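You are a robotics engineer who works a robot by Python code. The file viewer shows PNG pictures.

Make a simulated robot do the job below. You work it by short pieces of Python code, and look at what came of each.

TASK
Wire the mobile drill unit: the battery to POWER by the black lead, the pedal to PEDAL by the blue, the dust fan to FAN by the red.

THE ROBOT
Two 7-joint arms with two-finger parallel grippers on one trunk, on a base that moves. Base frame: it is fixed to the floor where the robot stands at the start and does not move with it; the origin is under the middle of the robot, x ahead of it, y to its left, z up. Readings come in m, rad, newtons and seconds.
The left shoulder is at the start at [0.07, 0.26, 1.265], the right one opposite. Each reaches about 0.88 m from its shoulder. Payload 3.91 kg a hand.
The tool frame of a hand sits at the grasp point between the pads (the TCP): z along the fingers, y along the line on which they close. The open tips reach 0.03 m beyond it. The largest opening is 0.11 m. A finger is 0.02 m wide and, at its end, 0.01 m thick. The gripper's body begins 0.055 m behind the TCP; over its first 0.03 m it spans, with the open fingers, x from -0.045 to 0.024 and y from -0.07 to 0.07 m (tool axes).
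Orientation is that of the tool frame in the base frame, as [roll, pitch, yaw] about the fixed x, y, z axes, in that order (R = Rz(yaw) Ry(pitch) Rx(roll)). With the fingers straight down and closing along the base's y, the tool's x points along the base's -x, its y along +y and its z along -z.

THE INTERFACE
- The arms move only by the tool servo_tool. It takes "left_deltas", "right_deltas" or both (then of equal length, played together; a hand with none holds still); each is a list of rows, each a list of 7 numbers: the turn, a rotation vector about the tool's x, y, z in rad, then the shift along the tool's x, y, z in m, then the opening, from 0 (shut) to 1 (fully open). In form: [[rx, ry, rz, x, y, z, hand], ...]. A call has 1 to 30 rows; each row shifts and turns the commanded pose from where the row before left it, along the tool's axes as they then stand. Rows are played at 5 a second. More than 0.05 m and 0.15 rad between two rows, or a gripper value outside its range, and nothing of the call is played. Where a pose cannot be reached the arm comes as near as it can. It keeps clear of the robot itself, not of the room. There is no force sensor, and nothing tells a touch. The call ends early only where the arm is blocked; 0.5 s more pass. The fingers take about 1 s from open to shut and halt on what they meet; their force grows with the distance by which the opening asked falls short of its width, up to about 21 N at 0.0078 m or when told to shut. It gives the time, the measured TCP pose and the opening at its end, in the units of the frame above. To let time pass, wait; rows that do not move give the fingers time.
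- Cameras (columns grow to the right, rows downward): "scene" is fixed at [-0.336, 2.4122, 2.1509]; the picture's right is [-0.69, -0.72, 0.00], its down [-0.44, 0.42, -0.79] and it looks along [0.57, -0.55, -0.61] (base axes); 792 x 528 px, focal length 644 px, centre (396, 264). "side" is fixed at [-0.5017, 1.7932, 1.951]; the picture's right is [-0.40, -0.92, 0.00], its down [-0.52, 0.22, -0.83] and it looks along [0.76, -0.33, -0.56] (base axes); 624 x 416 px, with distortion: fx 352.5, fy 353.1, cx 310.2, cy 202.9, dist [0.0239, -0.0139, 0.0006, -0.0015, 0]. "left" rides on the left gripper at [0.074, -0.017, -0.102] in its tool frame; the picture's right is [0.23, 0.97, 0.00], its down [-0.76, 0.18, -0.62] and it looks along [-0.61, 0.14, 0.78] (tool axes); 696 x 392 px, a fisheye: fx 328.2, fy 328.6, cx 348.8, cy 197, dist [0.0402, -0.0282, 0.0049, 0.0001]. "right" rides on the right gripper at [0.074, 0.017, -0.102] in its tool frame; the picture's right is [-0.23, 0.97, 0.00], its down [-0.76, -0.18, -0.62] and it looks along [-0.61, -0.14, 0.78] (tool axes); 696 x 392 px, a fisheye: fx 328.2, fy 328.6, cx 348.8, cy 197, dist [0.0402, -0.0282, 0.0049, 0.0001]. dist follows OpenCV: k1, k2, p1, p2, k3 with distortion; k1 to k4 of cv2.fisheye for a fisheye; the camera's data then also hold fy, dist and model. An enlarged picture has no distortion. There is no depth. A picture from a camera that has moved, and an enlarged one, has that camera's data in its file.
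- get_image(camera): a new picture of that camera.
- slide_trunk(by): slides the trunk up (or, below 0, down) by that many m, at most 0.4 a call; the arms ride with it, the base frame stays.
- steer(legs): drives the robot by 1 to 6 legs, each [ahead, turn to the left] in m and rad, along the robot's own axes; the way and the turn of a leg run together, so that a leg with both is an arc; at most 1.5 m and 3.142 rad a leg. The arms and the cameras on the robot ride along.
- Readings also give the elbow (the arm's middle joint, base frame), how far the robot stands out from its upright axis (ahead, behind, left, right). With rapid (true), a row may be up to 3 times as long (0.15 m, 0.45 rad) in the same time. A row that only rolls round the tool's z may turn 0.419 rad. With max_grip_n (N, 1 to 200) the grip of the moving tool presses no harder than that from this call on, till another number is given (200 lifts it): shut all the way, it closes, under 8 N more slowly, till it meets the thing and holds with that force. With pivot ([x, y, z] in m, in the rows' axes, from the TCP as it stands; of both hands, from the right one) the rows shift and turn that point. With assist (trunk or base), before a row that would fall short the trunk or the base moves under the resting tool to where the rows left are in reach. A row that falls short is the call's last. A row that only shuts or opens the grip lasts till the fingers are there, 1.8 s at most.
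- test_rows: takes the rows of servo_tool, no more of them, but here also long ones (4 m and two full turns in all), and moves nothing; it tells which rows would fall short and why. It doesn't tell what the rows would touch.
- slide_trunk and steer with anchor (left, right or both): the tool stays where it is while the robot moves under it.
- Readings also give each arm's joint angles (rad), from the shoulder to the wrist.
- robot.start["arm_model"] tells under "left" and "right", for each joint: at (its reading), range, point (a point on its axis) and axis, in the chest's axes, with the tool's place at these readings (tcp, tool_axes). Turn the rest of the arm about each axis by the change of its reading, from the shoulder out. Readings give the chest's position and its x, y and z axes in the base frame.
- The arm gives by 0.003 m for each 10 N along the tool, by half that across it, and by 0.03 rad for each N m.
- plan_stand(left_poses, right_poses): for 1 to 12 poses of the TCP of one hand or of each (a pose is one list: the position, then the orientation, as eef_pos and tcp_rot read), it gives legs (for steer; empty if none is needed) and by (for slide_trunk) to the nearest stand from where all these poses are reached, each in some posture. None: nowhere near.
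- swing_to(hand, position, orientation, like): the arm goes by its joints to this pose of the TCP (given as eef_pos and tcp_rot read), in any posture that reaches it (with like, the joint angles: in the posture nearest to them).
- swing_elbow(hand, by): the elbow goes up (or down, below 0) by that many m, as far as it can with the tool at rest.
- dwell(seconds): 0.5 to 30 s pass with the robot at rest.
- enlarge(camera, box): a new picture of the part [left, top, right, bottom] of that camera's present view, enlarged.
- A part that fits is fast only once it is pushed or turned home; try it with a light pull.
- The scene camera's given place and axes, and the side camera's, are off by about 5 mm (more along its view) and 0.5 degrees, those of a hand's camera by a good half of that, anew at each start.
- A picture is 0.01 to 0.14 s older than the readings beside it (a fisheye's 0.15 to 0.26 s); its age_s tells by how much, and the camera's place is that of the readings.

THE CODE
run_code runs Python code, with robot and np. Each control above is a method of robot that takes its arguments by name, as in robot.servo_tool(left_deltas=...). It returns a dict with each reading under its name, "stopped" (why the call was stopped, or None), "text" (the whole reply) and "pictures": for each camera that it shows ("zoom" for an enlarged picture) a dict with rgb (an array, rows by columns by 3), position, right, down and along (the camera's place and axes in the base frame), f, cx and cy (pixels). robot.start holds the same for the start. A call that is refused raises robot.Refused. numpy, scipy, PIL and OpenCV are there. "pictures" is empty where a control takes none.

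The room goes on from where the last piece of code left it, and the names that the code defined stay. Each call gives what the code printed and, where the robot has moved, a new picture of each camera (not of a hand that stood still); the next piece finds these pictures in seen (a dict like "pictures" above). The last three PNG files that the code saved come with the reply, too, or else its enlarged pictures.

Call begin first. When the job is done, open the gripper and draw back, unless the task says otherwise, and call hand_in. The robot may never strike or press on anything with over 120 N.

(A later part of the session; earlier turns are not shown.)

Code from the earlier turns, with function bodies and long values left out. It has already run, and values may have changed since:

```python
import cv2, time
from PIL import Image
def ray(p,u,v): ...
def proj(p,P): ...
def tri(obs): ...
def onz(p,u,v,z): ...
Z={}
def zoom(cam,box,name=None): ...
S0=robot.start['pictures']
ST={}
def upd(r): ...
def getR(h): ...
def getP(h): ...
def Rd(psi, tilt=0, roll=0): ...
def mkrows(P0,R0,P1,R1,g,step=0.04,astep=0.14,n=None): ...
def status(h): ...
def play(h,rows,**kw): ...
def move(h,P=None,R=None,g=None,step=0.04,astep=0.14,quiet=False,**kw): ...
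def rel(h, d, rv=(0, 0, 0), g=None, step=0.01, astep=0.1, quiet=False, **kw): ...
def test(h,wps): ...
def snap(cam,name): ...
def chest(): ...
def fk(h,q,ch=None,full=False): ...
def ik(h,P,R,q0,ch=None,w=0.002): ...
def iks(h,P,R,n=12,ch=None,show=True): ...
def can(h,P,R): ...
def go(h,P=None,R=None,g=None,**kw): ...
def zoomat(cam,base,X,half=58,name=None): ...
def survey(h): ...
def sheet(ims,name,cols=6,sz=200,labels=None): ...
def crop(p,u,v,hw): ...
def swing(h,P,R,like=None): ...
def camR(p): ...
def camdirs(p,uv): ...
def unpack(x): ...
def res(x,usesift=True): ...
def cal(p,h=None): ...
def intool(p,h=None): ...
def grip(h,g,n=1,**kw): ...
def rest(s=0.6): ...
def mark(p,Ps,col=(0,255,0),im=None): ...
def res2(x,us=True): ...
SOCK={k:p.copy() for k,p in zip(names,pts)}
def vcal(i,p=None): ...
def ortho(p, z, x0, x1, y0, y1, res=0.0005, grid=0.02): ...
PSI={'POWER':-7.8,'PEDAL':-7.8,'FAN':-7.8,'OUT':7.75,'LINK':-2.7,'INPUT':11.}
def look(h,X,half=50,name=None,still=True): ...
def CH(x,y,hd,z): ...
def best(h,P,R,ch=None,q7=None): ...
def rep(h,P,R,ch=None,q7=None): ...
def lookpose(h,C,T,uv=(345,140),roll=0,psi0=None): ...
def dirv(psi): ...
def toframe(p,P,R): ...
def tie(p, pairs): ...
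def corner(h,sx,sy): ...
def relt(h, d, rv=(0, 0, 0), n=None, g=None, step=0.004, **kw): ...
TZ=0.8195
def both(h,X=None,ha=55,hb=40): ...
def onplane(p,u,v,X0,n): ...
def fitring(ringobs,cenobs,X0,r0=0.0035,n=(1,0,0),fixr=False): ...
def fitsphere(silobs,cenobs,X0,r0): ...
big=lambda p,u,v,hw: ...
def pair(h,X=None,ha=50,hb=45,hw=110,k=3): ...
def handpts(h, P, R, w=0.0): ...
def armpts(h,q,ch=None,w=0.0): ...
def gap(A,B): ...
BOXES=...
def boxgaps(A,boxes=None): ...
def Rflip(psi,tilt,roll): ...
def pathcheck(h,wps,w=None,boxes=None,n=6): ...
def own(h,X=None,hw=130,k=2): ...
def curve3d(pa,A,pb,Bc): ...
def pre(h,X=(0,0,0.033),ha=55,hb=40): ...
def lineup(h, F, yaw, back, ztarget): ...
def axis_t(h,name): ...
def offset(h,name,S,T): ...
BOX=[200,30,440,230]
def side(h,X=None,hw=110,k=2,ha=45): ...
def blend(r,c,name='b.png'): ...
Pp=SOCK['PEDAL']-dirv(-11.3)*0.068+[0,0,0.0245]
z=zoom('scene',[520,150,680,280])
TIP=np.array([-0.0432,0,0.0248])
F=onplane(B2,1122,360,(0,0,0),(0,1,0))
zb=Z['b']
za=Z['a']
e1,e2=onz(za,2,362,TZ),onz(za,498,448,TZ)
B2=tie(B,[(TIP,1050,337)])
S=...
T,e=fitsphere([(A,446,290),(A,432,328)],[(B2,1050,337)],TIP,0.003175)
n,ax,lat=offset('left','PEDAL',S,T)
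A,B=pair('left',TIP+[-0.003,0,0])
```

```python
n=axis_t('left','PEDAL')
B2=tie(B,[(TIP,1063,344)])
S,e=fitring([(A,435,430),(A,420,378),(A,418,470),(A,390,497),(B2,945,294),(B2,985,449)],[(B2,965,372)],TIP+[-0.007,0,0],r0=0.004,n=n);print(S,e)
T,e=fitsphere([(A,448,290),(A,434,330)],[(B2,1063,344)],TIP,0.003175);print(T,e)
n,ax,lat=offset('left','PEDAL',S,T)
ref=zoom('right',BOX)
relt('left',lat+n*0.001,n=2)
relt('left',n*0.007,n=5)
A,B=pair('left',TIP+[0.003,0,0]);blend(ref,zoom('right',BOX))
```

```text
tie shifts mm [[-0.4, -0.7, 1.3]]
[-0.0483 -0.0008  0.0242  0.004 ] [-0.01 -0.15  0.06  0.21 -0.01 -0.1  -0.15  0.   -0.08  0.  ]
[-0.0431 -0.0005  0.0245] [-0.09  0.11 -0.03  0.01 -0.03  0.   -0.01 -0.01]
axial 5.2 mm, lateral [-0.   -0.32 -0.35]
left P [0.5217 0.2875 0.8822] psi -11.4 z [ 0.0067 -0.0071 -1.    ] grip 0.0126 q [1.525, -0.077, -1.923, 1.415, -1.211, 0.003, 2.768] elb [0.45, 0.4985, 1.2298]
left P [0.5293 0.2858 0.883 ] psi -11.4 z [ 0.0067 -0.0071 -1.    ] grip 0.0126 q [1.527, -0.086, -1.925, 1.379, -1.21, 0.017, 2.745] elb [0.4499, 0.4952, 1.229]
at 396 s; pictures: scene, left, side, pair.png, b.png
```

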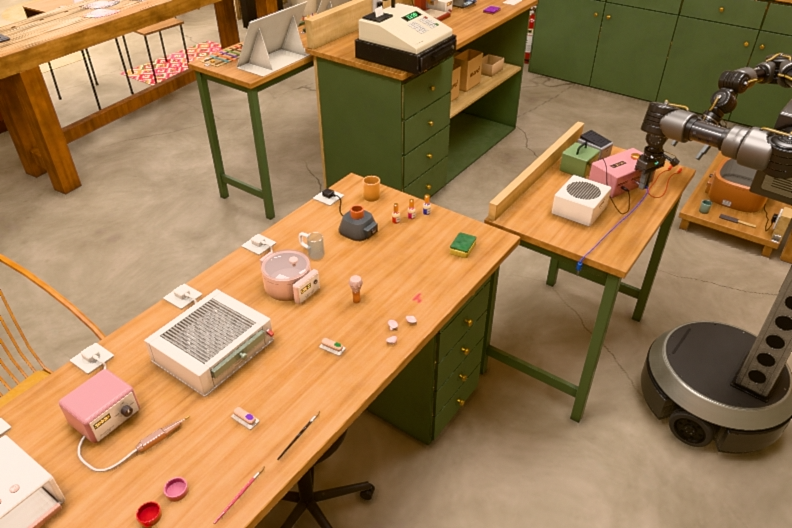

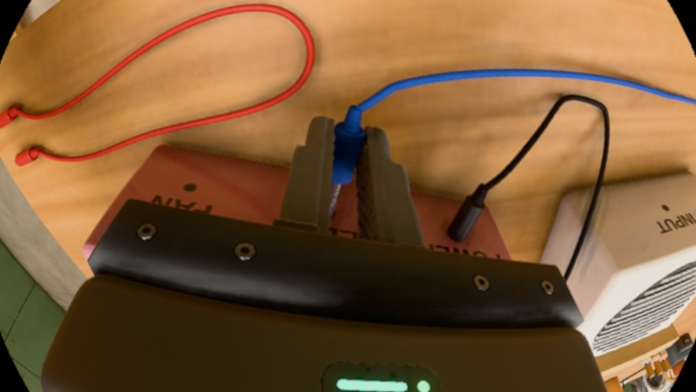

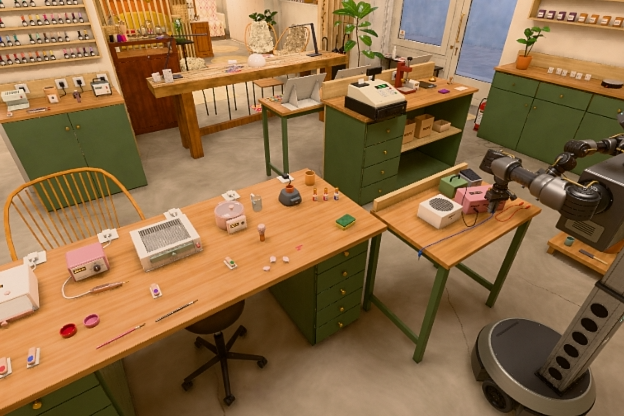

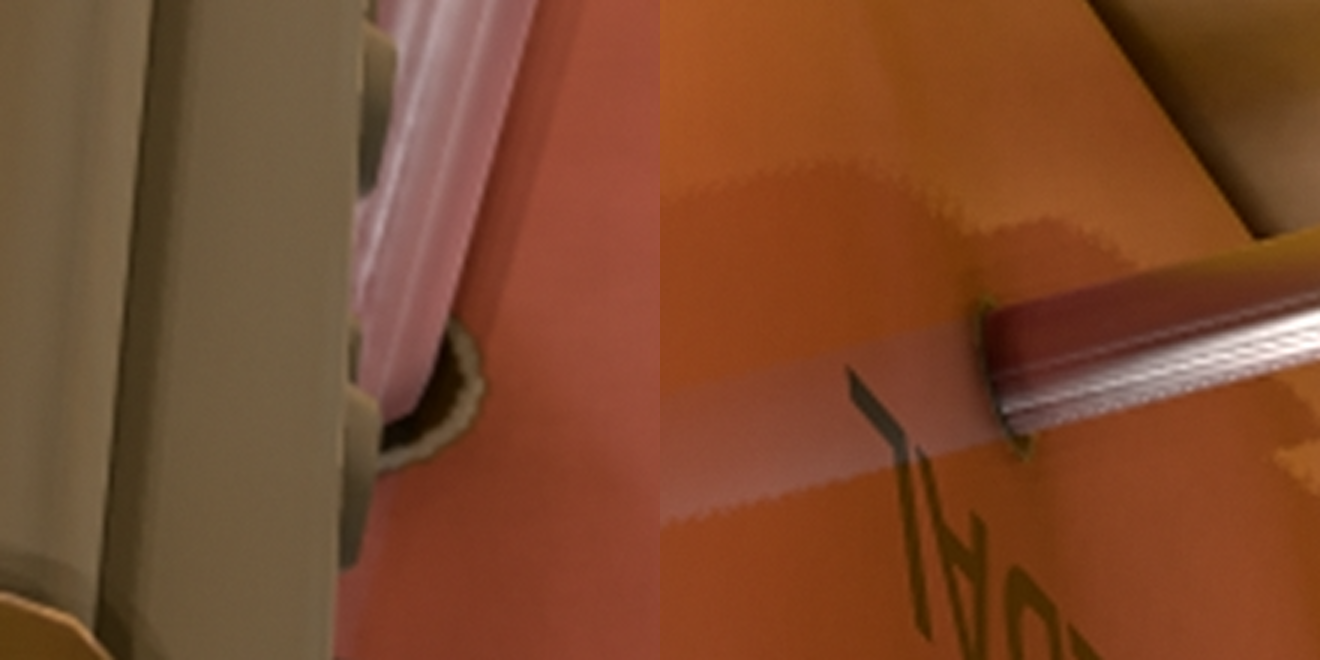

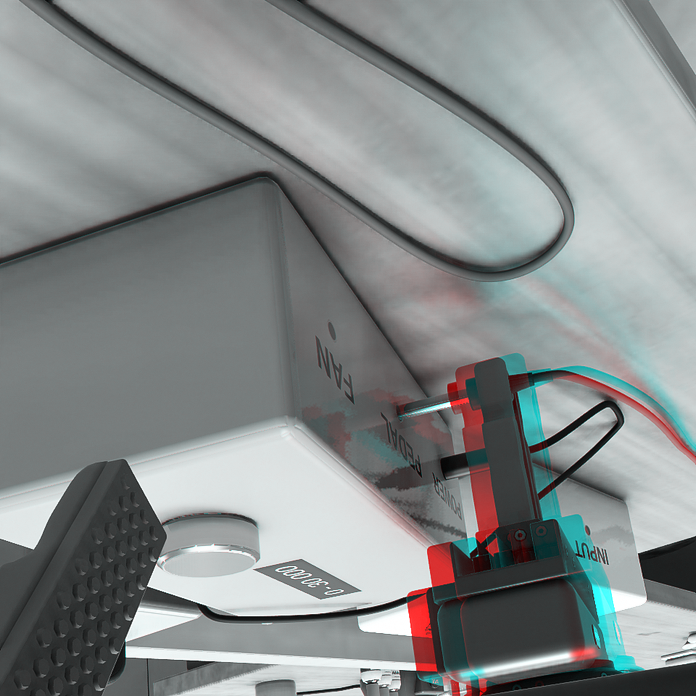

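```python
SOCK['PEDAL']=getP('left')+getR('left')@(TIP+[0.003,0,0]);print(SOCK['PEDAL'])
BOXES['drill']=((0.633,0.266),-11.45,0.065,0.115,0.914)
Rs=Rd(78.5,28);tip=np.array([0.5694,0.2787,0.895])+dirv(-11.45)*0.147+dirv(78.5)*0.004;Ps=tip-Rs[:,2]*0.03
W=[((0.52,0.07,1.04),Rs),(Ps-Rs[:,2]*0.11,Rs),(Ps-Rs[:,2]*0.045,Rs),(Ps,Rs)]
grip('right',0.0,3);pathcheck('right',W,w=0,n=3)
for P,R in W[:3]:
    if not go('right',P,R,step=0.02): break
rest();fr=cal(snap('right','tmp'));im=ortho(fr,0.914,0.62,0.80,0.16,0.36,res=0.0003)
cv2.drawMarker(im,(int((0.36-tip[1])/0.0003),int((0.80-tip[0])/0.0003)),(255,0,0),cv2.MARKER_CROSS,80,1);Image.fromarray(im).save('c.png')
```

```text
[0.569  0.2777 0.8585]
[0.52 0.07 1.04] err 0.0000 margin 0.24 gap 0.109 {} [ 1.73  0.96 -1.73  2.16 -1.01  0.08  1.54]
[0.7012 0.189  1.0186] err 0.0000 margin 0.49 gap 0.077 {} [ 1.66  0.42 -1.78  1.28 -0.96  0.3   1.26]
[0.7073 0.2189 0.9612] err 0.0000 margin 0.51 gap 0.074 {'drill': 0.019, 'batt': 0.048} [ 1.53  0.33 -1.73  1.14 -0.94  0.24  1.19]
[0.7115 0.2396 0.9215] err 0.0000 margin 0.53 gap 0.071 {'drill': -0.002, 'knob': 0.023, 'batt': 0.028} [ 1.44  0.25 -1.7   1.01 -0.93  0.21  1.11]
right P [0.5186 0.0703 1.0394] psi 78.3 z [ 0.0968  0.4597 -0.8828] grip 0.0 q [1.539, 0.962, -1.447, 2.166, -1.173, 0.061, 1.538] elb [0.3968, -0.2672, 1.2569]
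right P [0.7001 0.1879 1.0189] psi 78.3 z [ 0.0945  0.4592 -0.8833] grip 0.0 q [1.536, 0.421, -1.538, 1.218, -1.14, 0.18, 1.138] elb [0.4971, -0.0885, 1.2553]
right P [0.7098 0.2185 0.9603] psi 78.3 z [ 0.0945  0.4592 -0.8833] grip 0.0 q [1.447, 0.319, -1.573, 1.073, -1.052, 0.155, 1.075] elb [0.5028, -0.051, 1.2193]
at 404 s; pictures: scene, right, side, c.png
```

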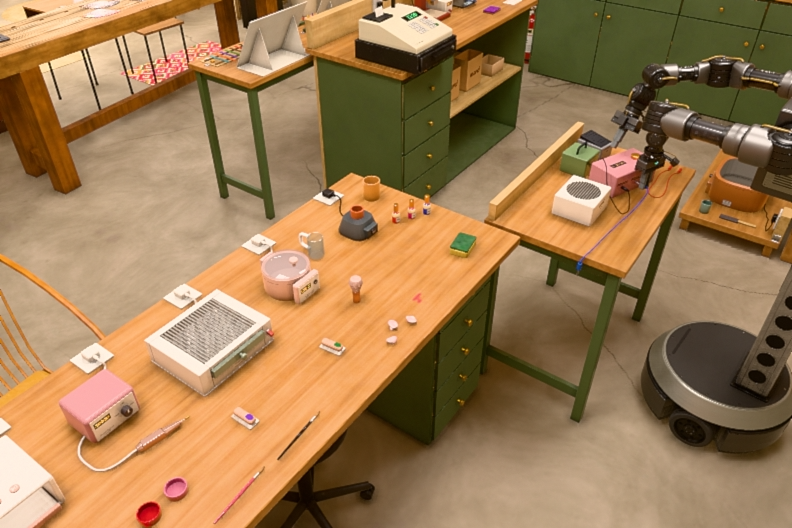

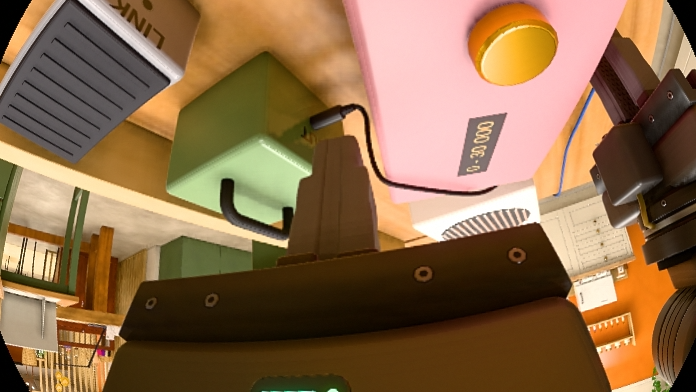

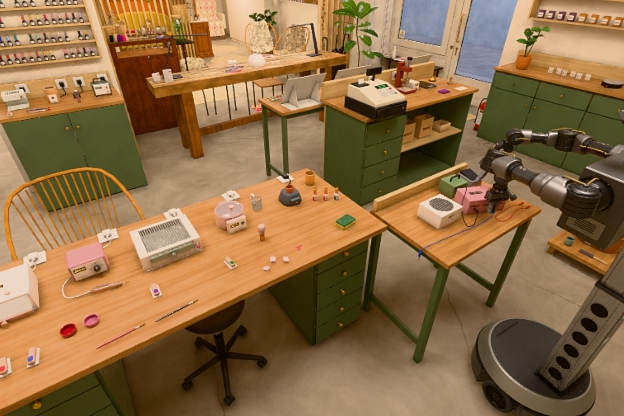

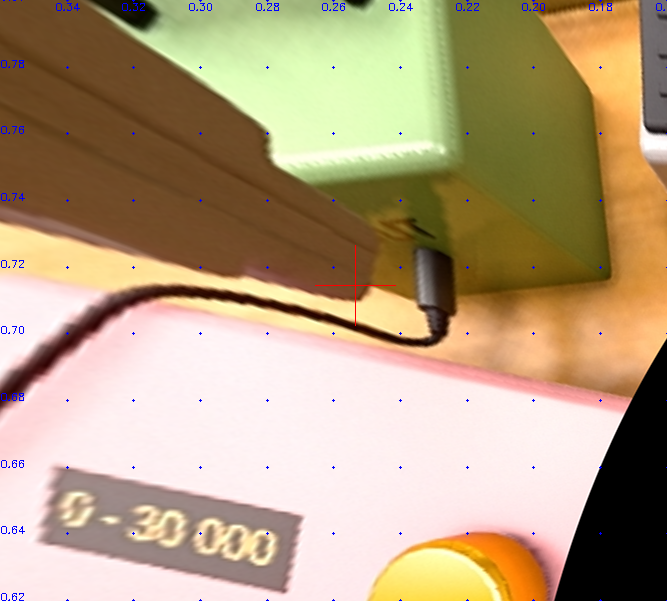

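```python
go('right',Ps,Rs,step=0.008)
rel('right',-dirv(-11.45)*0.005,step=0.002);rel('right',-dirv(-11.45)*0.003,step=0.001)
n=axis_t('left','PEDAL');ims=[]
XF=np.array([-0.022,0,0.0248])
for d in (0.008,0.008,0.004,0.003):
    relt('left',n*d,step=0.0015);ims.append(own('left',XF,hw=200,k=1))
status('right');sheet(ims,'a.png',cols=4,sz=345)
```

```text
right P [0.7113 0.2399 0.9209] psi 78.8 z [ 0.0874  0.4606 -0.8833] grip 0.0 q [1.391, 0.239, -1.602, 0.948, -0.997, 0.164, 1.019] elb [0.5034, -0.0213, 1.1991]
right P [0.7052 0.2411 0.9215] psi 78.8 z [ 0.0874  0.4606 -0.8833] grip 0.0 q [1.386, 0.253, -1.592, 0.991, -0.998, 0.141, 1.038] elb [0.4998, -0.0293, 1.1989]
right P [0.7045 0.2424 0.9221] psi 78.6 z [ 0.0942  0.4584 -0.8837] grip 0.0 q [1.384, 0.258, -1.587, 1.009, -0.998, 0.127, 1.047] elb [0.5007, -0.0306, 1.1964]
left P [0.5354 0.2846 0.884 ] psi -11.2 z [ 0.0038 -0.0065 -1.    ] grip 0.0126 q [1.51, -0.103, -1.941, 1.323, -1.197, 0.024, 2.71] elb [0.4479, 0.4889, 1.2357]
left P [0.542  0.2827 0.8831] psi -11.4 z [ 0.0018 -0.0061 -1.    ] grip 0.0126 q [1.51, -0.113, -1.944, 1.285, -1.196, 0.042, 2.684] elb [0.4494, 0.482, 1.2354]
left P [0.5446 0.2815 0.8842] psi -11.4 z [ 0.0013 -0.0039 -1.    ] grip 0.0126 q [1.51, -0.12, -1.946, 1.265, -1.199, 0.051, 2.672] elb [0.4477, 0.4793, 1.236]
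left P [0.5486 0.2807 0.884 ] psi -11.4 z [ 0.0022 -0.0041 -1.    ] grip 0.0126 q [1.508, -0.129, -1.95, 1.241, -1.197, 0.056, 2.66] elb [0.4462, 0.4783, 1.233]
right P [0.7046 0.2423 0.9221] psi 78.7 z [ 0.0938  0.4612 -0.8823] grip 0.0 q [1.384, 0.258, -1.587, 1.007, -0.997, 0.126, 1.047] elb [0.4992, -0.0306, 1.1967]
at 414 s; pictures: scene, right, left, side, a.png
```

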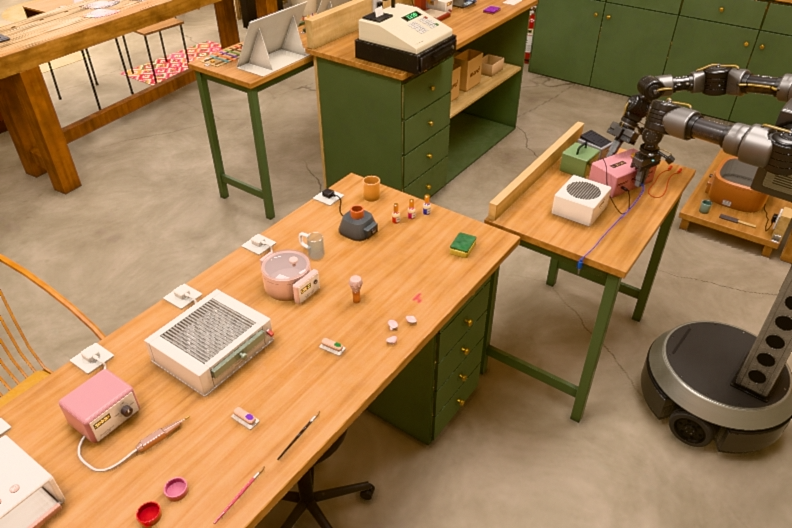

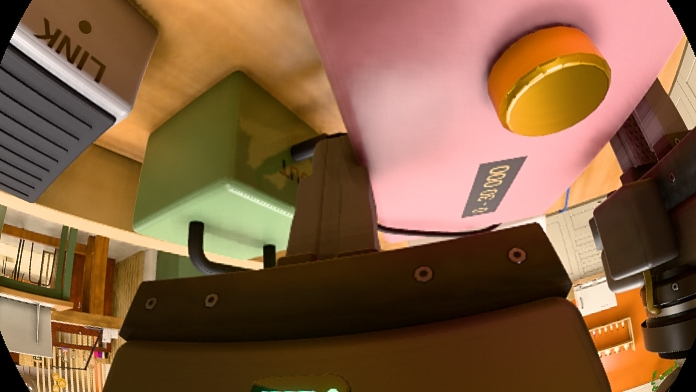

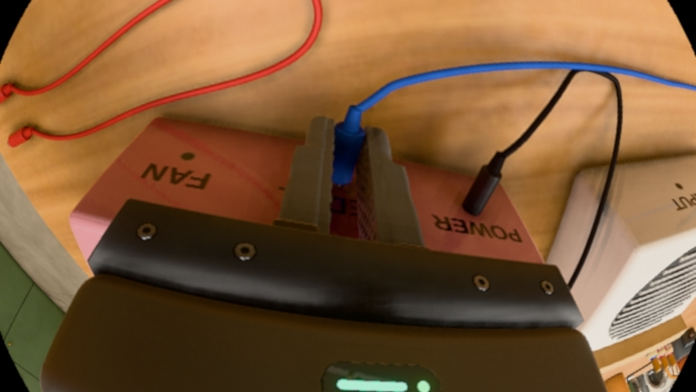

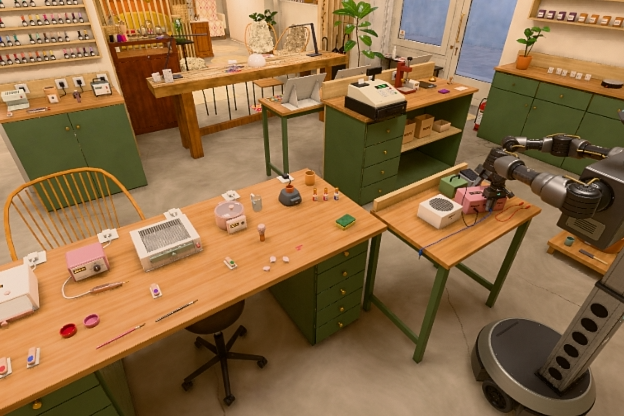

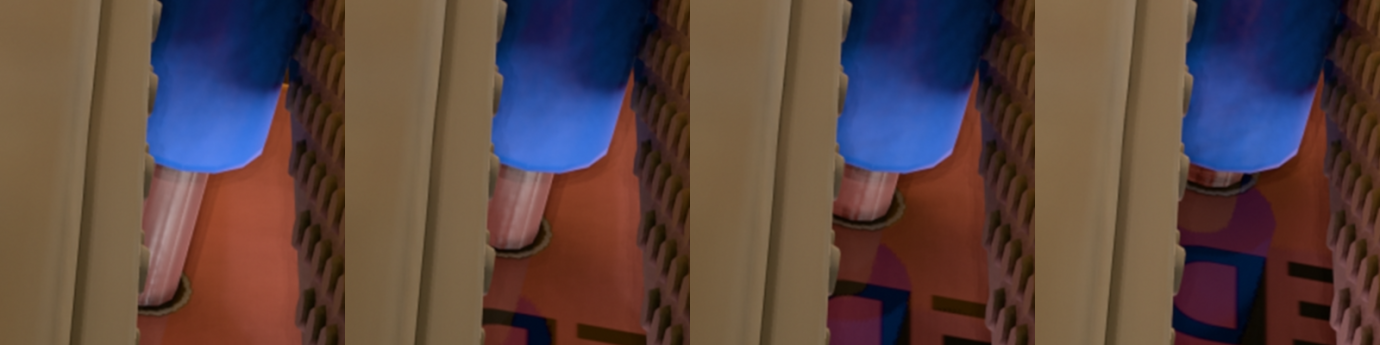

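```python
XF=np.array([-0.018,0,0.0248]);ims=[];piv=[float(x) for x in TIP]
for d in (0.003,0.003,0.002):
    relt('left',n*d,step=0.001);ims.append(own('left',XF))
for a in (3,-6,3):
    relt('left',n*0.0005,n*np.radians(a),n=3,pivot=piv);ims.append(own('left',XF))
status('right');sheet(ims,'a.png',cols=3,sz=400)
```

```text
left P [0.5515 0.2807 0.8836] psi -11.4 z [ 0.0034 -0.0033 -1.    ] grip 0.0126 q [1.508, -0.133, -1.951, 1.227, -1.196, 0.061, 2.651] elb [0.4472, 0.4742, 1.235]
left P [0.5532 0.2803 0.8832] psi -11.4 z [ 0.0034 -0.0033 -1.    ] grip 0.0126 q [1.508, -0.138, -1.953, 1.211, -1.196, 0.068, 2.641] elb [0.4464, 0.4736, 1.2323]
left P [0.5535 0.2801 0.8833] psi -11.4 z [ 0.0026 -0.0022 -1.    ] grip 0.0126 q [1.508, -0.141, -1.955, 1.204, -1.197, 0.073, 2.635] elb [0.4452, 0.4712, 1.2336]
left P [0.5555 0.2798 0.8837] psi -11.4 z [ 0.0055  0.0474 -0.9989] grip 0.0126 q [1.511, -0.185, -1.976, 1.159, -1.23, 0.08, 2.637] elb [0.4483, 0.4607, 1.2349]
left P [0.5553 0.2818 0.8834] psi -11.5 z [-0.0185 -0.0509 -0.9985] grip 0.0126 q [1.497, -0.108, -1.932, 1.21, -1.173, 0.087, 2.609] elb [0.449, 0.4844, 1.2301]
left P [0.5563 0.2805 0.8835] psi -11.7 z [-0.0068 -0.0033 -1.    ] grip 0.0126 q [1.504, -0.145, -1.948, 1.183, -1.203, 0.084, 2.616] elb [0.4483, 0.4735, 1.2293]
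right P [0.7061 0.2401 0.922 ] psi 78.5 z [ 0.0987  0.4584 -0.8833] grip 0.0 q [1.384, 0.258, -1.588, 1.004, -0.995, 0.126, 1.045] elb [0.4968, -0.0252, 1.1981]
at 423 s; pictures: scene, left, side, a.png
```

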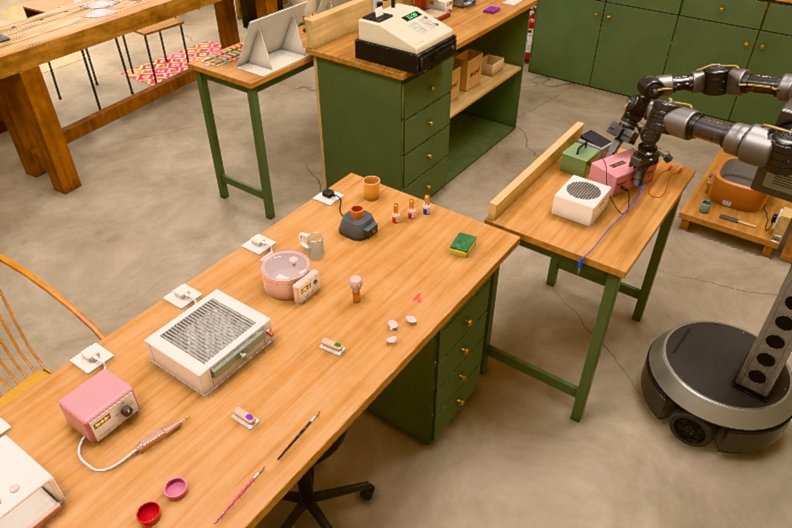

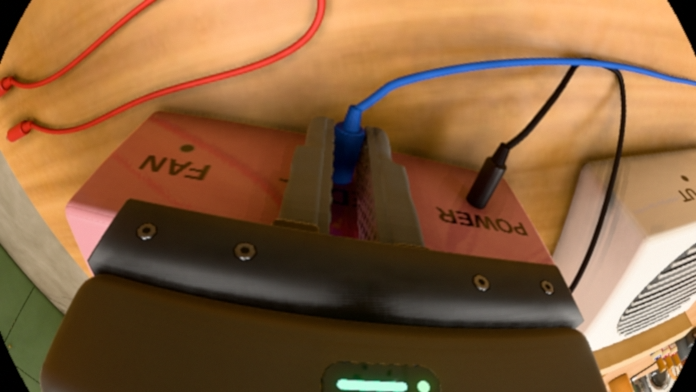

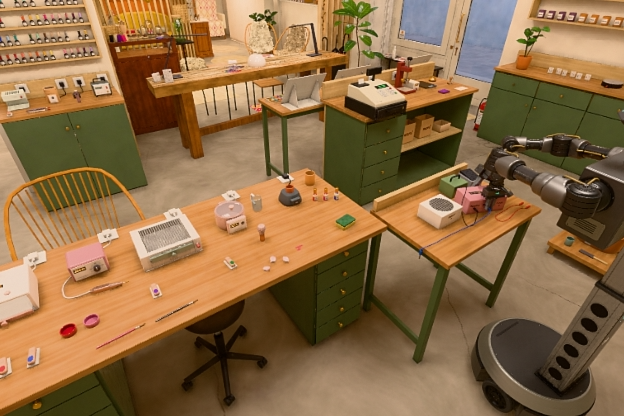

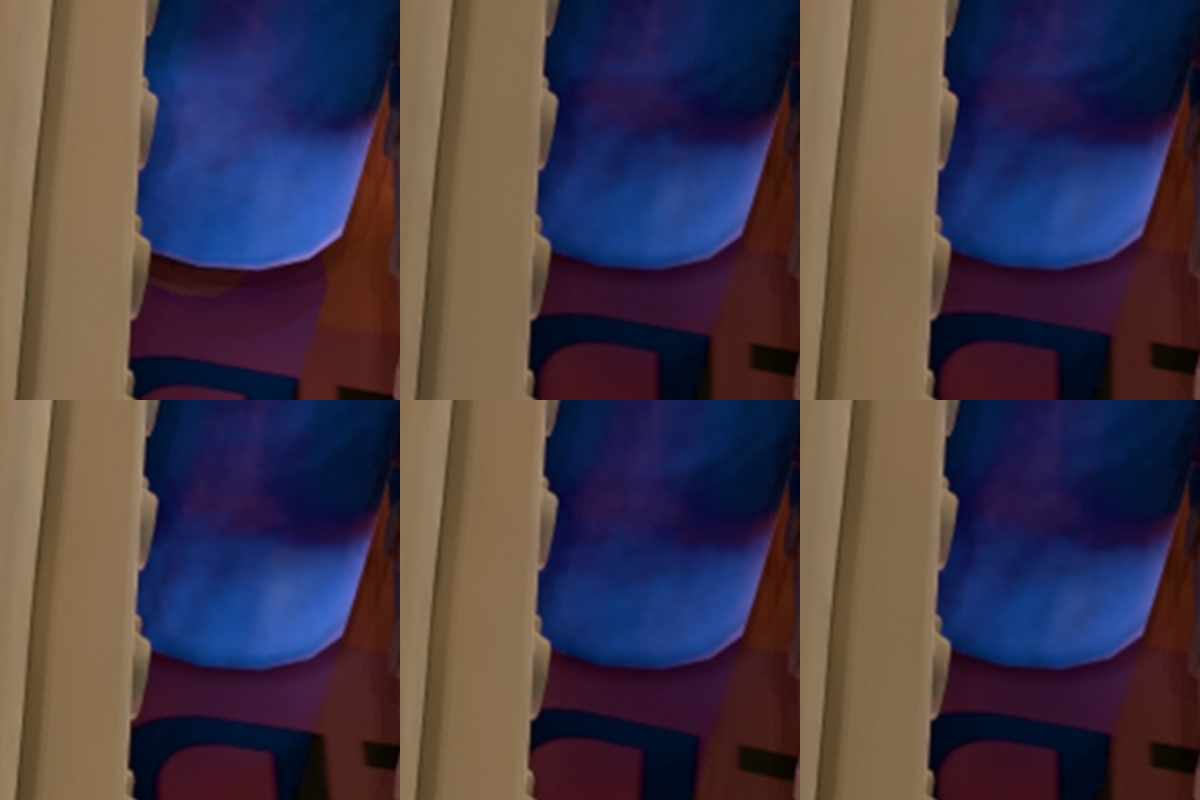

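```python
ims=[]
relt('left',-n*0.0045,n=3);rel('right',dirv(-11.45)*0.007,step=0.002);ims.append(own('left',XF))
relt('left',-n*0.0025,n=3);ims.append(own('left',XF))
relt('left',n*0.0045,n=3);relt('left',-n*0.0015,n=2)
grip('left',0.25,4);ims.append(own('left',XF))
sheet(ims,'a.png',cols=3,sz=400)
SOCK['PEDAL']=getP('left')+getR('left')@np.array([-0.0162,0,0.0248]);print(SOCK['PEDAL'])
go('right',getP('right')-Rs[:,2]*0.07,Rs,step=0.015)
go('right',(0.66,0.10,1.05),Rs,step=0.03);grip('right',1.0,2)
rel('left',(-0.003,0,0.04),step=0.007)
go('left',(0.50,0.40,1.02),Rd(-40),step=0.025)
P,R,a=lookpose('right',(0.49,-0.02,1.04),SOCK['PEDAL']);go('right',P,R)
z=look('right',SOCK['PEDAL'],60);Image.fromarray(z['rgb']).save('b.png')
z=zoom('scene',[520,150,680,290]);Image.fromarray(z['rgb']).save('c.png')
```

```text
left P [0.5562 0.2804 0.8834] psi -11.6 z [-0.0035 -0.0019 -1.    ] grip 0.0126 q [1.504, -0.141, -1.946, 1.196, -1.204, 0.073, 2.623] elb [0.4479, 0.4709, 1.2322]
right P [0.7088 0.2419 0.9222] psi 78.8 z [ 0.0884  0.4605 -0.8833] grip 0.0 q [1.389, 0.243, -1.595, 0.963, -1.0, 0.155, 1.025] elb [0.4987, -0.0242, 1.1966]
left P [0.556  0.2805 0.8832] psi -11.8 z [ 0.0018 -0.0061 -1.    ] grip 0.0126 q [1.503, -0.136, -1.944, 1.204, -1.201, 0.063, 2.627] elb [0.4476, 0.4787, 1.234]
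left P [0.5567 0.2805 0.8834] psi -11.4 z [ 0.0028 -0.0012 -1.    ] grip 0.0126 q [1.503, -0.141, -1.946, 1.192, -1.203, 0.068, 2.625] elb [0.4508, 0.4725, 1.2319]
left P [0.5567 0.2805 0.8834] psi -11.4 z [ 0.0028 -0.0012 -1.    ] grip 0.0126 q [1.503, -0.14, -1.944, 1.194, -1.203, 0.065, 2.627] elb [0.4508, 0.4725, 1.2319]
[0.5731 0.2766 0.8601]
right P [0.7042 0.21   0.9825] psi 78.4 z [ 0.0942  0.4602 -0.8828] grip 0.0 q [1.466, 0.363, -1.525, 1.15, -1.105, 0.133, 1.103] elb [0.498, -0.0662, 1.2308]
right P [0.6586 0.0974 1.0523] psi 78.7 z [ 0.0975  0.4595 -0.8828] grip 0.0 q [1.534, 0.689, -1.419, 1.518, -1.25, 0.166, 1.162] elb [0.459, -0.1809, 1.2629]
left P [0.5548 0.2797 0.9247] psi -11.4 z [ 0.0109 -0.0069 -0.9999] grip 0.0278 q [1.567, -0.11, -1.88, 1.283, -1.262, 0.077, 2.674] elb [0.4514, 0.4856, 1.2589]
left P [0.499  0.4003 1.0214] psi -39.9 z [-0.005   0.0034 -1.    ] grip 0.0278 q [1.878, 0.23, -1.944, 1.869, -1.201, 0.202, 2.389] elb [0.421, 0.611, 1.3633]
right P [0.5278 0.103  0.9905] psi 81.9 z [ 0.0743  0.5148 -0.8541] grip 0.1098 q [1.292, 0.887, -1.344, 2.061, -1.121, -0.047, 1.356] elb [0.4116, -0.2484, 1.2009]
at 439 s; pictures: scene, right, left, side, a.png, b.png, c.png
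```

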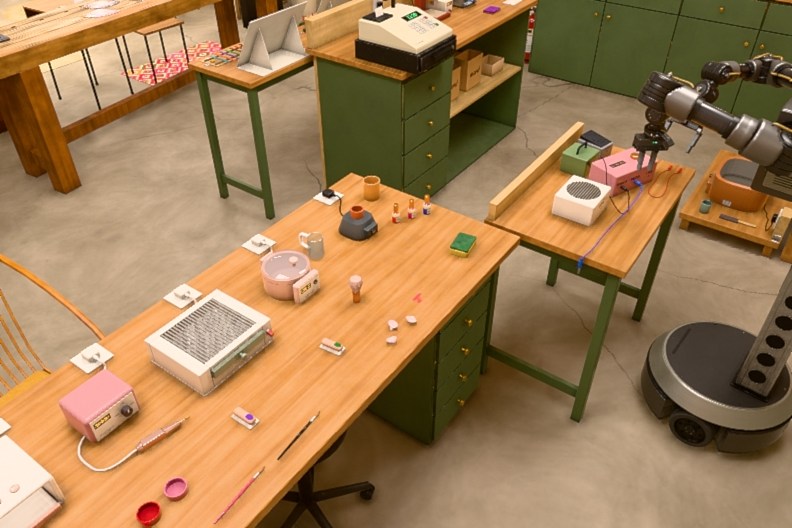

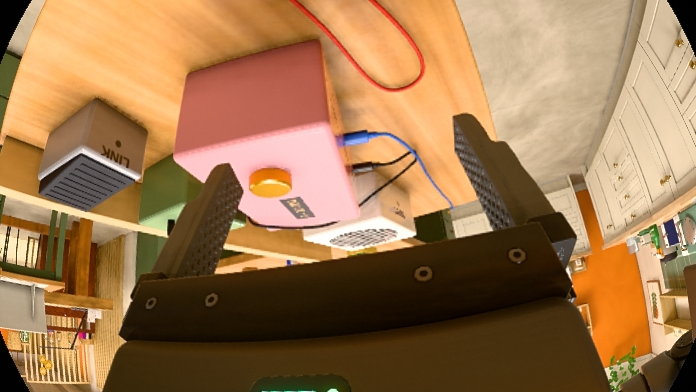

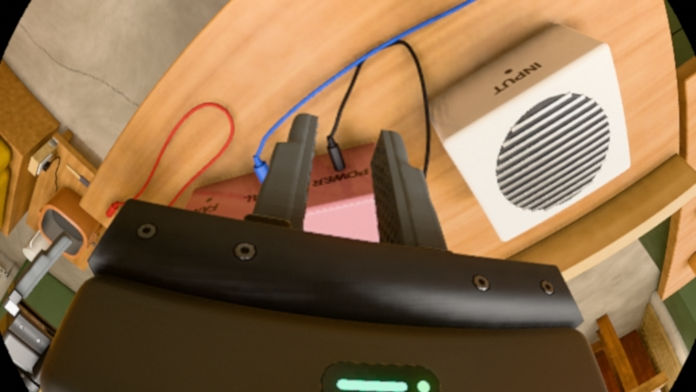

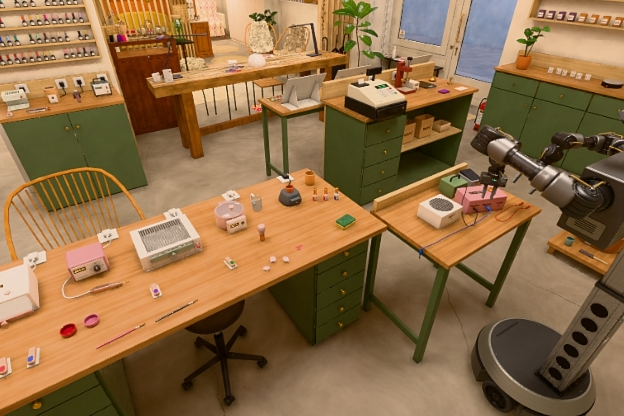

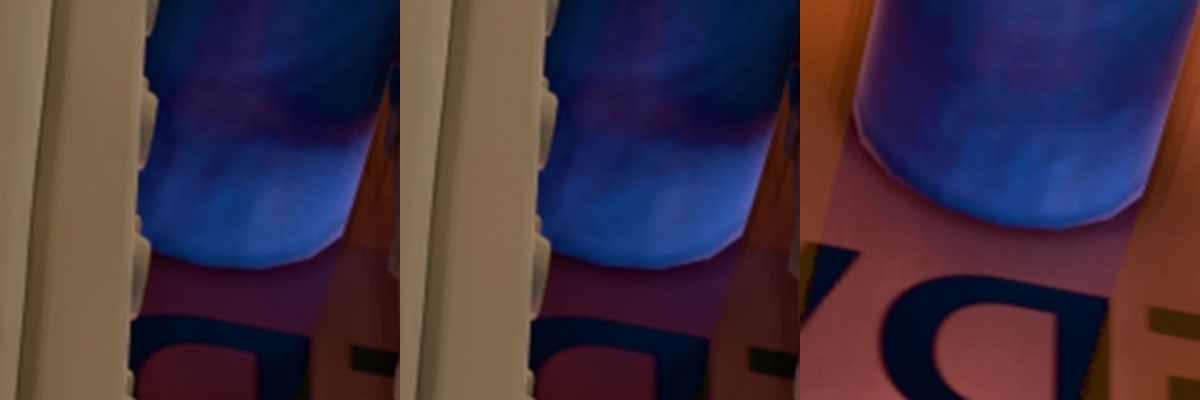

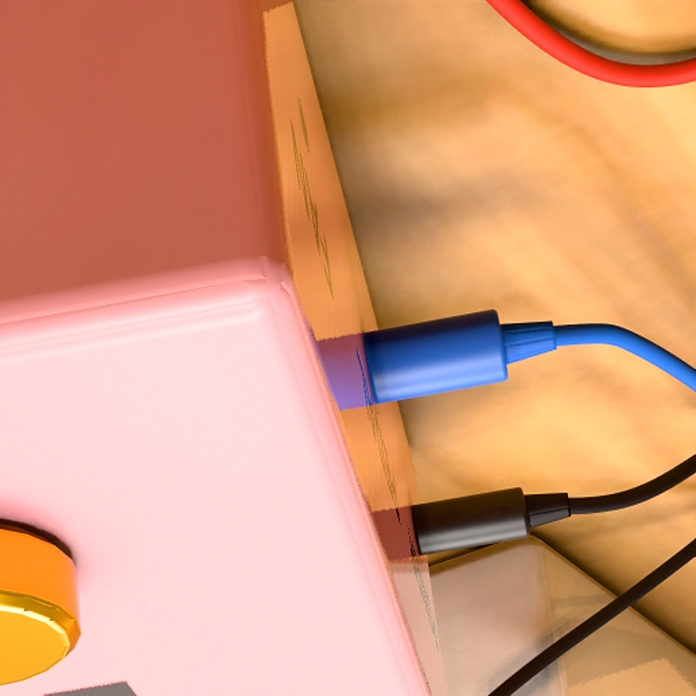

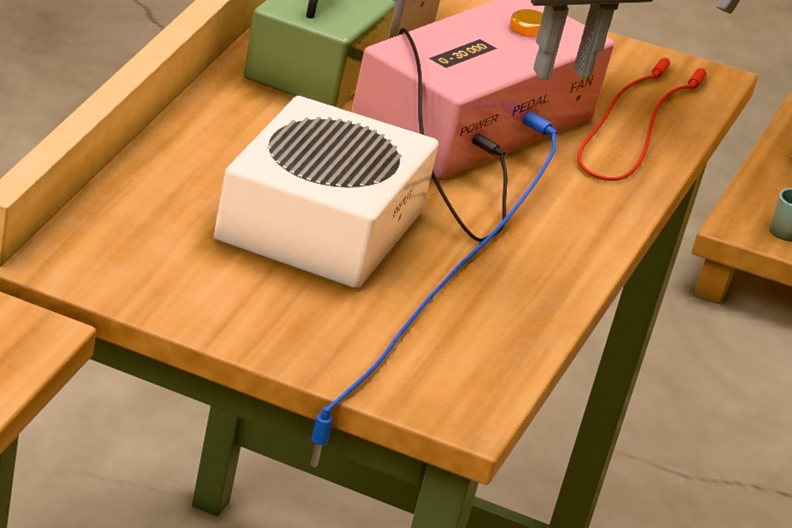

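```python
f0=cal(S0['right'],'right');l0f=cal(S0['left'],'left')
print('front right leg foot',onz(f0,343,6,0.0),onz(Z['r0'],83,421,0.0))
res_=[]
Rb_=Rd(87.3,40);Pb_=np.array((0.912,0.14,0.868))-Rb_[:,2]*0.03
for x,y in ((0.17,0.2),(0.2,0.2),(0.23,0.2),(0.17,0.14),(0.2,0.14),(0.17,0.08)):
  for hd in (4,10,16):
    for zt in (1.17,1.24):
        ch=CH(x,y,hd,zt);ms=[]
        for h,P,R,q7 in (('left',(0.715,0.149,0.886),Rd(-2.7),None),('left',(0.762,0.147,0.886),Rd(-2.7),None),('left',(0.715,0.149,0.97),Rd(-2.7),None),('right',Pb_,Rb_,1.0)):
            q,e,m=best(h,P,R,ch,q7);ms.append(round(m,2) if e<0.0015 else -round(e,3))
        res_.append((min(ms),x,y,hd,zt,ms))
for r in sorted(res_,reverse=True)[:10]: print(r)
```

```text
front right leg foot [ 0.491  -0.0011  0.    ] [ 0.4863 -0.0124  0.    ]
(np.float64(0.13), 0.17, 0.08, 10, 1.17, [np.float64(0.25), np.float64(0.13), np.float64(0.21), np.float64(0.55)])
(np.float64(0.12), 0.17, 0.14, 4, 1.24, [np.float64(0.22), np.float64(0.12), np.float64(0.13), np.float64(0.22)])
(np.float64(0.11), 0.17, 0.08, 4, 1.17, [np.float64(0.15), np.float64(0.24), np.float64(0.11), np.float64(0.28)])
(np.float64(0.1), 0.17, 0.14, 4, 1.17, [np.float64(0.14), np.float64(0.15), np.float64(0.1), np.float64(0.46)])
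(np.float64(0.09), 0.17, 0.08, 10, 1.24, [np.float64(0.24), np.float64(0.09), np.float64(0.24), np.float64(0.45)])
(np.float64(0.04), 0.2, 0.14, 10, 1.17, [np.float64(0.14), np.float64(0.04), np.float64(0.09), np.float64(0.59)])
(np.float64(0.01), 0.2, 0.2, 4, 1.17, [np.float64(0.06), np.float64(0.03), np.float64(0.01), np.float64(0.59)])
(np.float64(0.01), 0.2, 0.14, 4, 1.24, [np.float64(0.11), np.float64(0.2), np.float64(0.01), np.float64(0.51)])
(np.float64(0.0), 0.23, 0.2, 4, 1.24, [np.float64(0.03), np.float64(0.07), np.float64(0.0), np.float64(0.61)])
(np.float64(0.0), 0.2, 0.2, 4, 1.24, [np.float64(0.11), np.float64(0.0), np.float64(0.04), np.float64(0.61)])
at 439 s; pictures: none, as the robot has not moved
```

```python
upd(robot.slide_trunk(by=0.06))
def drive(x,y,hd,back=False):
    x0,y0,h0=ST['robot x, y, heading'];c=chest()[0];x0,y0=c[0],c[1]
    a=np.arctan2(y-y0,x-x0);d=np.hypot(x-x0,y-y0)
    if back: a+=np.pi;d=-d
    w=lambda t:(t+np.pi)%(2*np.pi)-np.pi
    r=upd(robot.steer(legs=[[0,float(w(a-h0))],[float(d),0],[0,float(w(np.radians(hd)-a))]]));print(r['stopped'],ST['robot x, y, heading'],chest()[0])
drive(0.16,0.10,6.5);status('left');status('right')
```

```text
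None [0.1637, 0.0974, 0.115] [0.1617 0.099  1.3271]
left P [0.629  0.2529 1.0803] psi -39.5 z [-0.0041  0.0013 -1.    ] grip 0.0278 q [1.864, 0.23, -1.948, 1.866, -1.197, 0.19, 2.384] elb [0.5548, 0.4639, 1.4238]
right P [ 0.6589 -0.0466  1.0503] psi 82.3 z [ 0.0689  0.5147 -0.8546] grip 0.1098 q [1.295, 0.888, -1.344, 2.059, -1.122, -0.04, 1.354] elb [0.5422, -0.3974, 1.261]
at 448 s; pictures: scene, right, left, side
```

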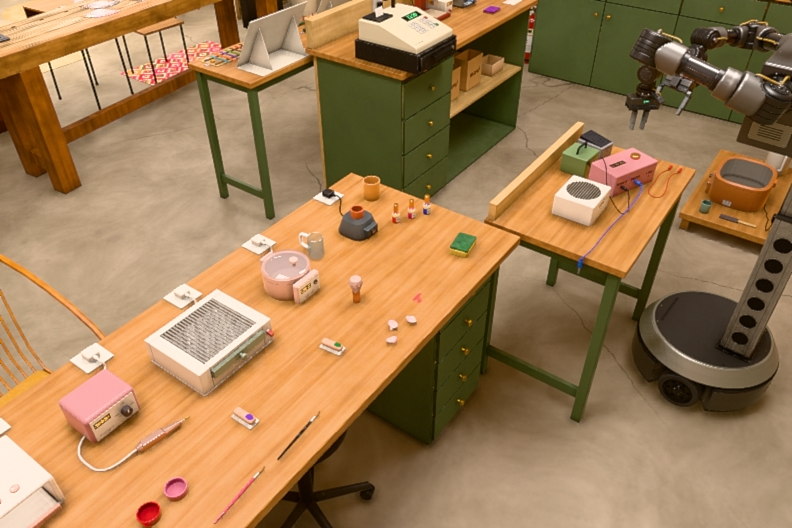

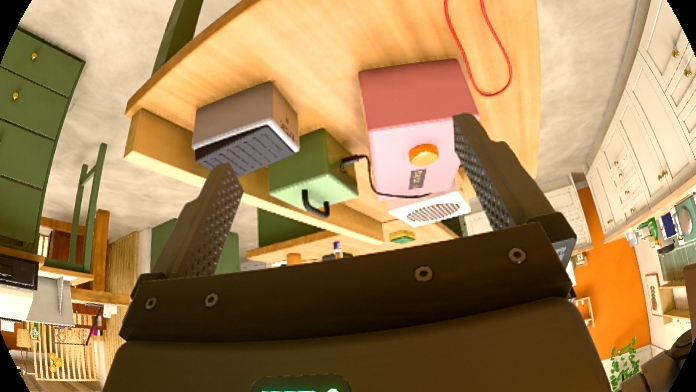

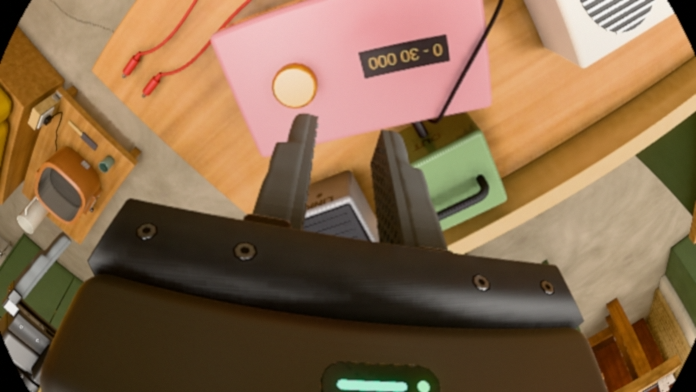

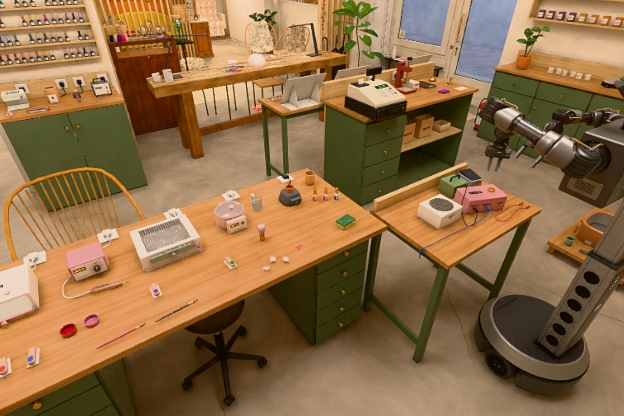

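```python
go('left',(0.55,0.55,1.08),Rd(-150))
go('left',(0.49,0.70,1.06),Rd(-265))
go('right',(0.55,0.05,1.12),Rd(90,30))
upd(robot.slide_trunk(by=-0.09));status('left');status('right')
go('left',(0.48,0.72,0.92),Rd(-265),g=0.3)
P,R,a=lookpose('right',(0.47,0.06,1.06),(0.48,0.70,0.83));pathcheck('right',[(P,R)],n=3);go('right',P,R)
z1=look('left',(0.48,0.75,0.82),90,'v1');z2=look('right',(0.48,0.73,0.82),40,'v2')
z3=zoom('scene',[555,225,615,285],'v3')
```

```text
left P [0.5502 0.5509 1.0799] psi -149.9 z [ 0.0018 -0.0031 -1.    ] grip 0.0278 q [2.094, 0.984, -2.281, 2.073, -1.208, 0.124, -0.148] elb [0.3752, 0.6905, 1.4241]
left P [0.4899 0.6991 1.0619] psi 94.6 z [-0.0037  0.0007 -1.    ] grip 0.0278 q [2.197, 1.33, -2.372, 1.84, -1.356, 0.086, -2.712] elb [0.2642, 0.7382, 1.3776]
right P [0.5481 0.0508 1.121 ] psi 89.8 z [ 0.0022  0.4969 -0.8678] grip 0.1098 q [1.541, 0.616, -1.379, 2.428, -1.216, -0.066, 1.929] elb [0.6044, -0.3089, 1.3197]
left P [0.4892 0.6996 0.9729] psi 94.9 z [-0.0047  0.0006 -1.    ] grip 0.0278 q [2.25, 1.321, -2.419, 1.847, -1.354, 0.099, -2.702] elb [0.262, 0.7382, 1.2888]
right P [0.5506 0.0505 1.0311] psi 89.8 z [ 0.      0.4986 -0.8668] grip 0.1098 q [1.536, 0.618, -1.374, 2.424, -1.22, -0.065, 1.923] elb [0.6046, -0.3074, 1.2278]
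left P [0.48   0.719  0.9189] psi 94.9 z [ 0.0009  0.0081 -1.    ] grip 0.0328 q [2.087, 1.36, -2.381, 1.775, -1.255, 0.035, -2.791] elb [0.2563, 0.7384, 1.2572]
[0.4779 0.1929 1.0348] err 0.0000 margin 0.09 gap 0.244 {} [ 1.67  0.25 -1.65  2.37 -0.81 -0.34  2.02]
right P [0.4797 0.1938 1.0354] psi 96.3 z [-0.0728  0.6689 -0.7398] grip 0.1098 q [1.429, 0.241, -1.368, 2.377, -1.133, -0.34, 2.012] elb [0.6382, -0.1701, 1.1893]
at 462 s; pictures: scene, right, left, side, 919_zoom.png, 922_zoom.png, 923_zoom.png
```

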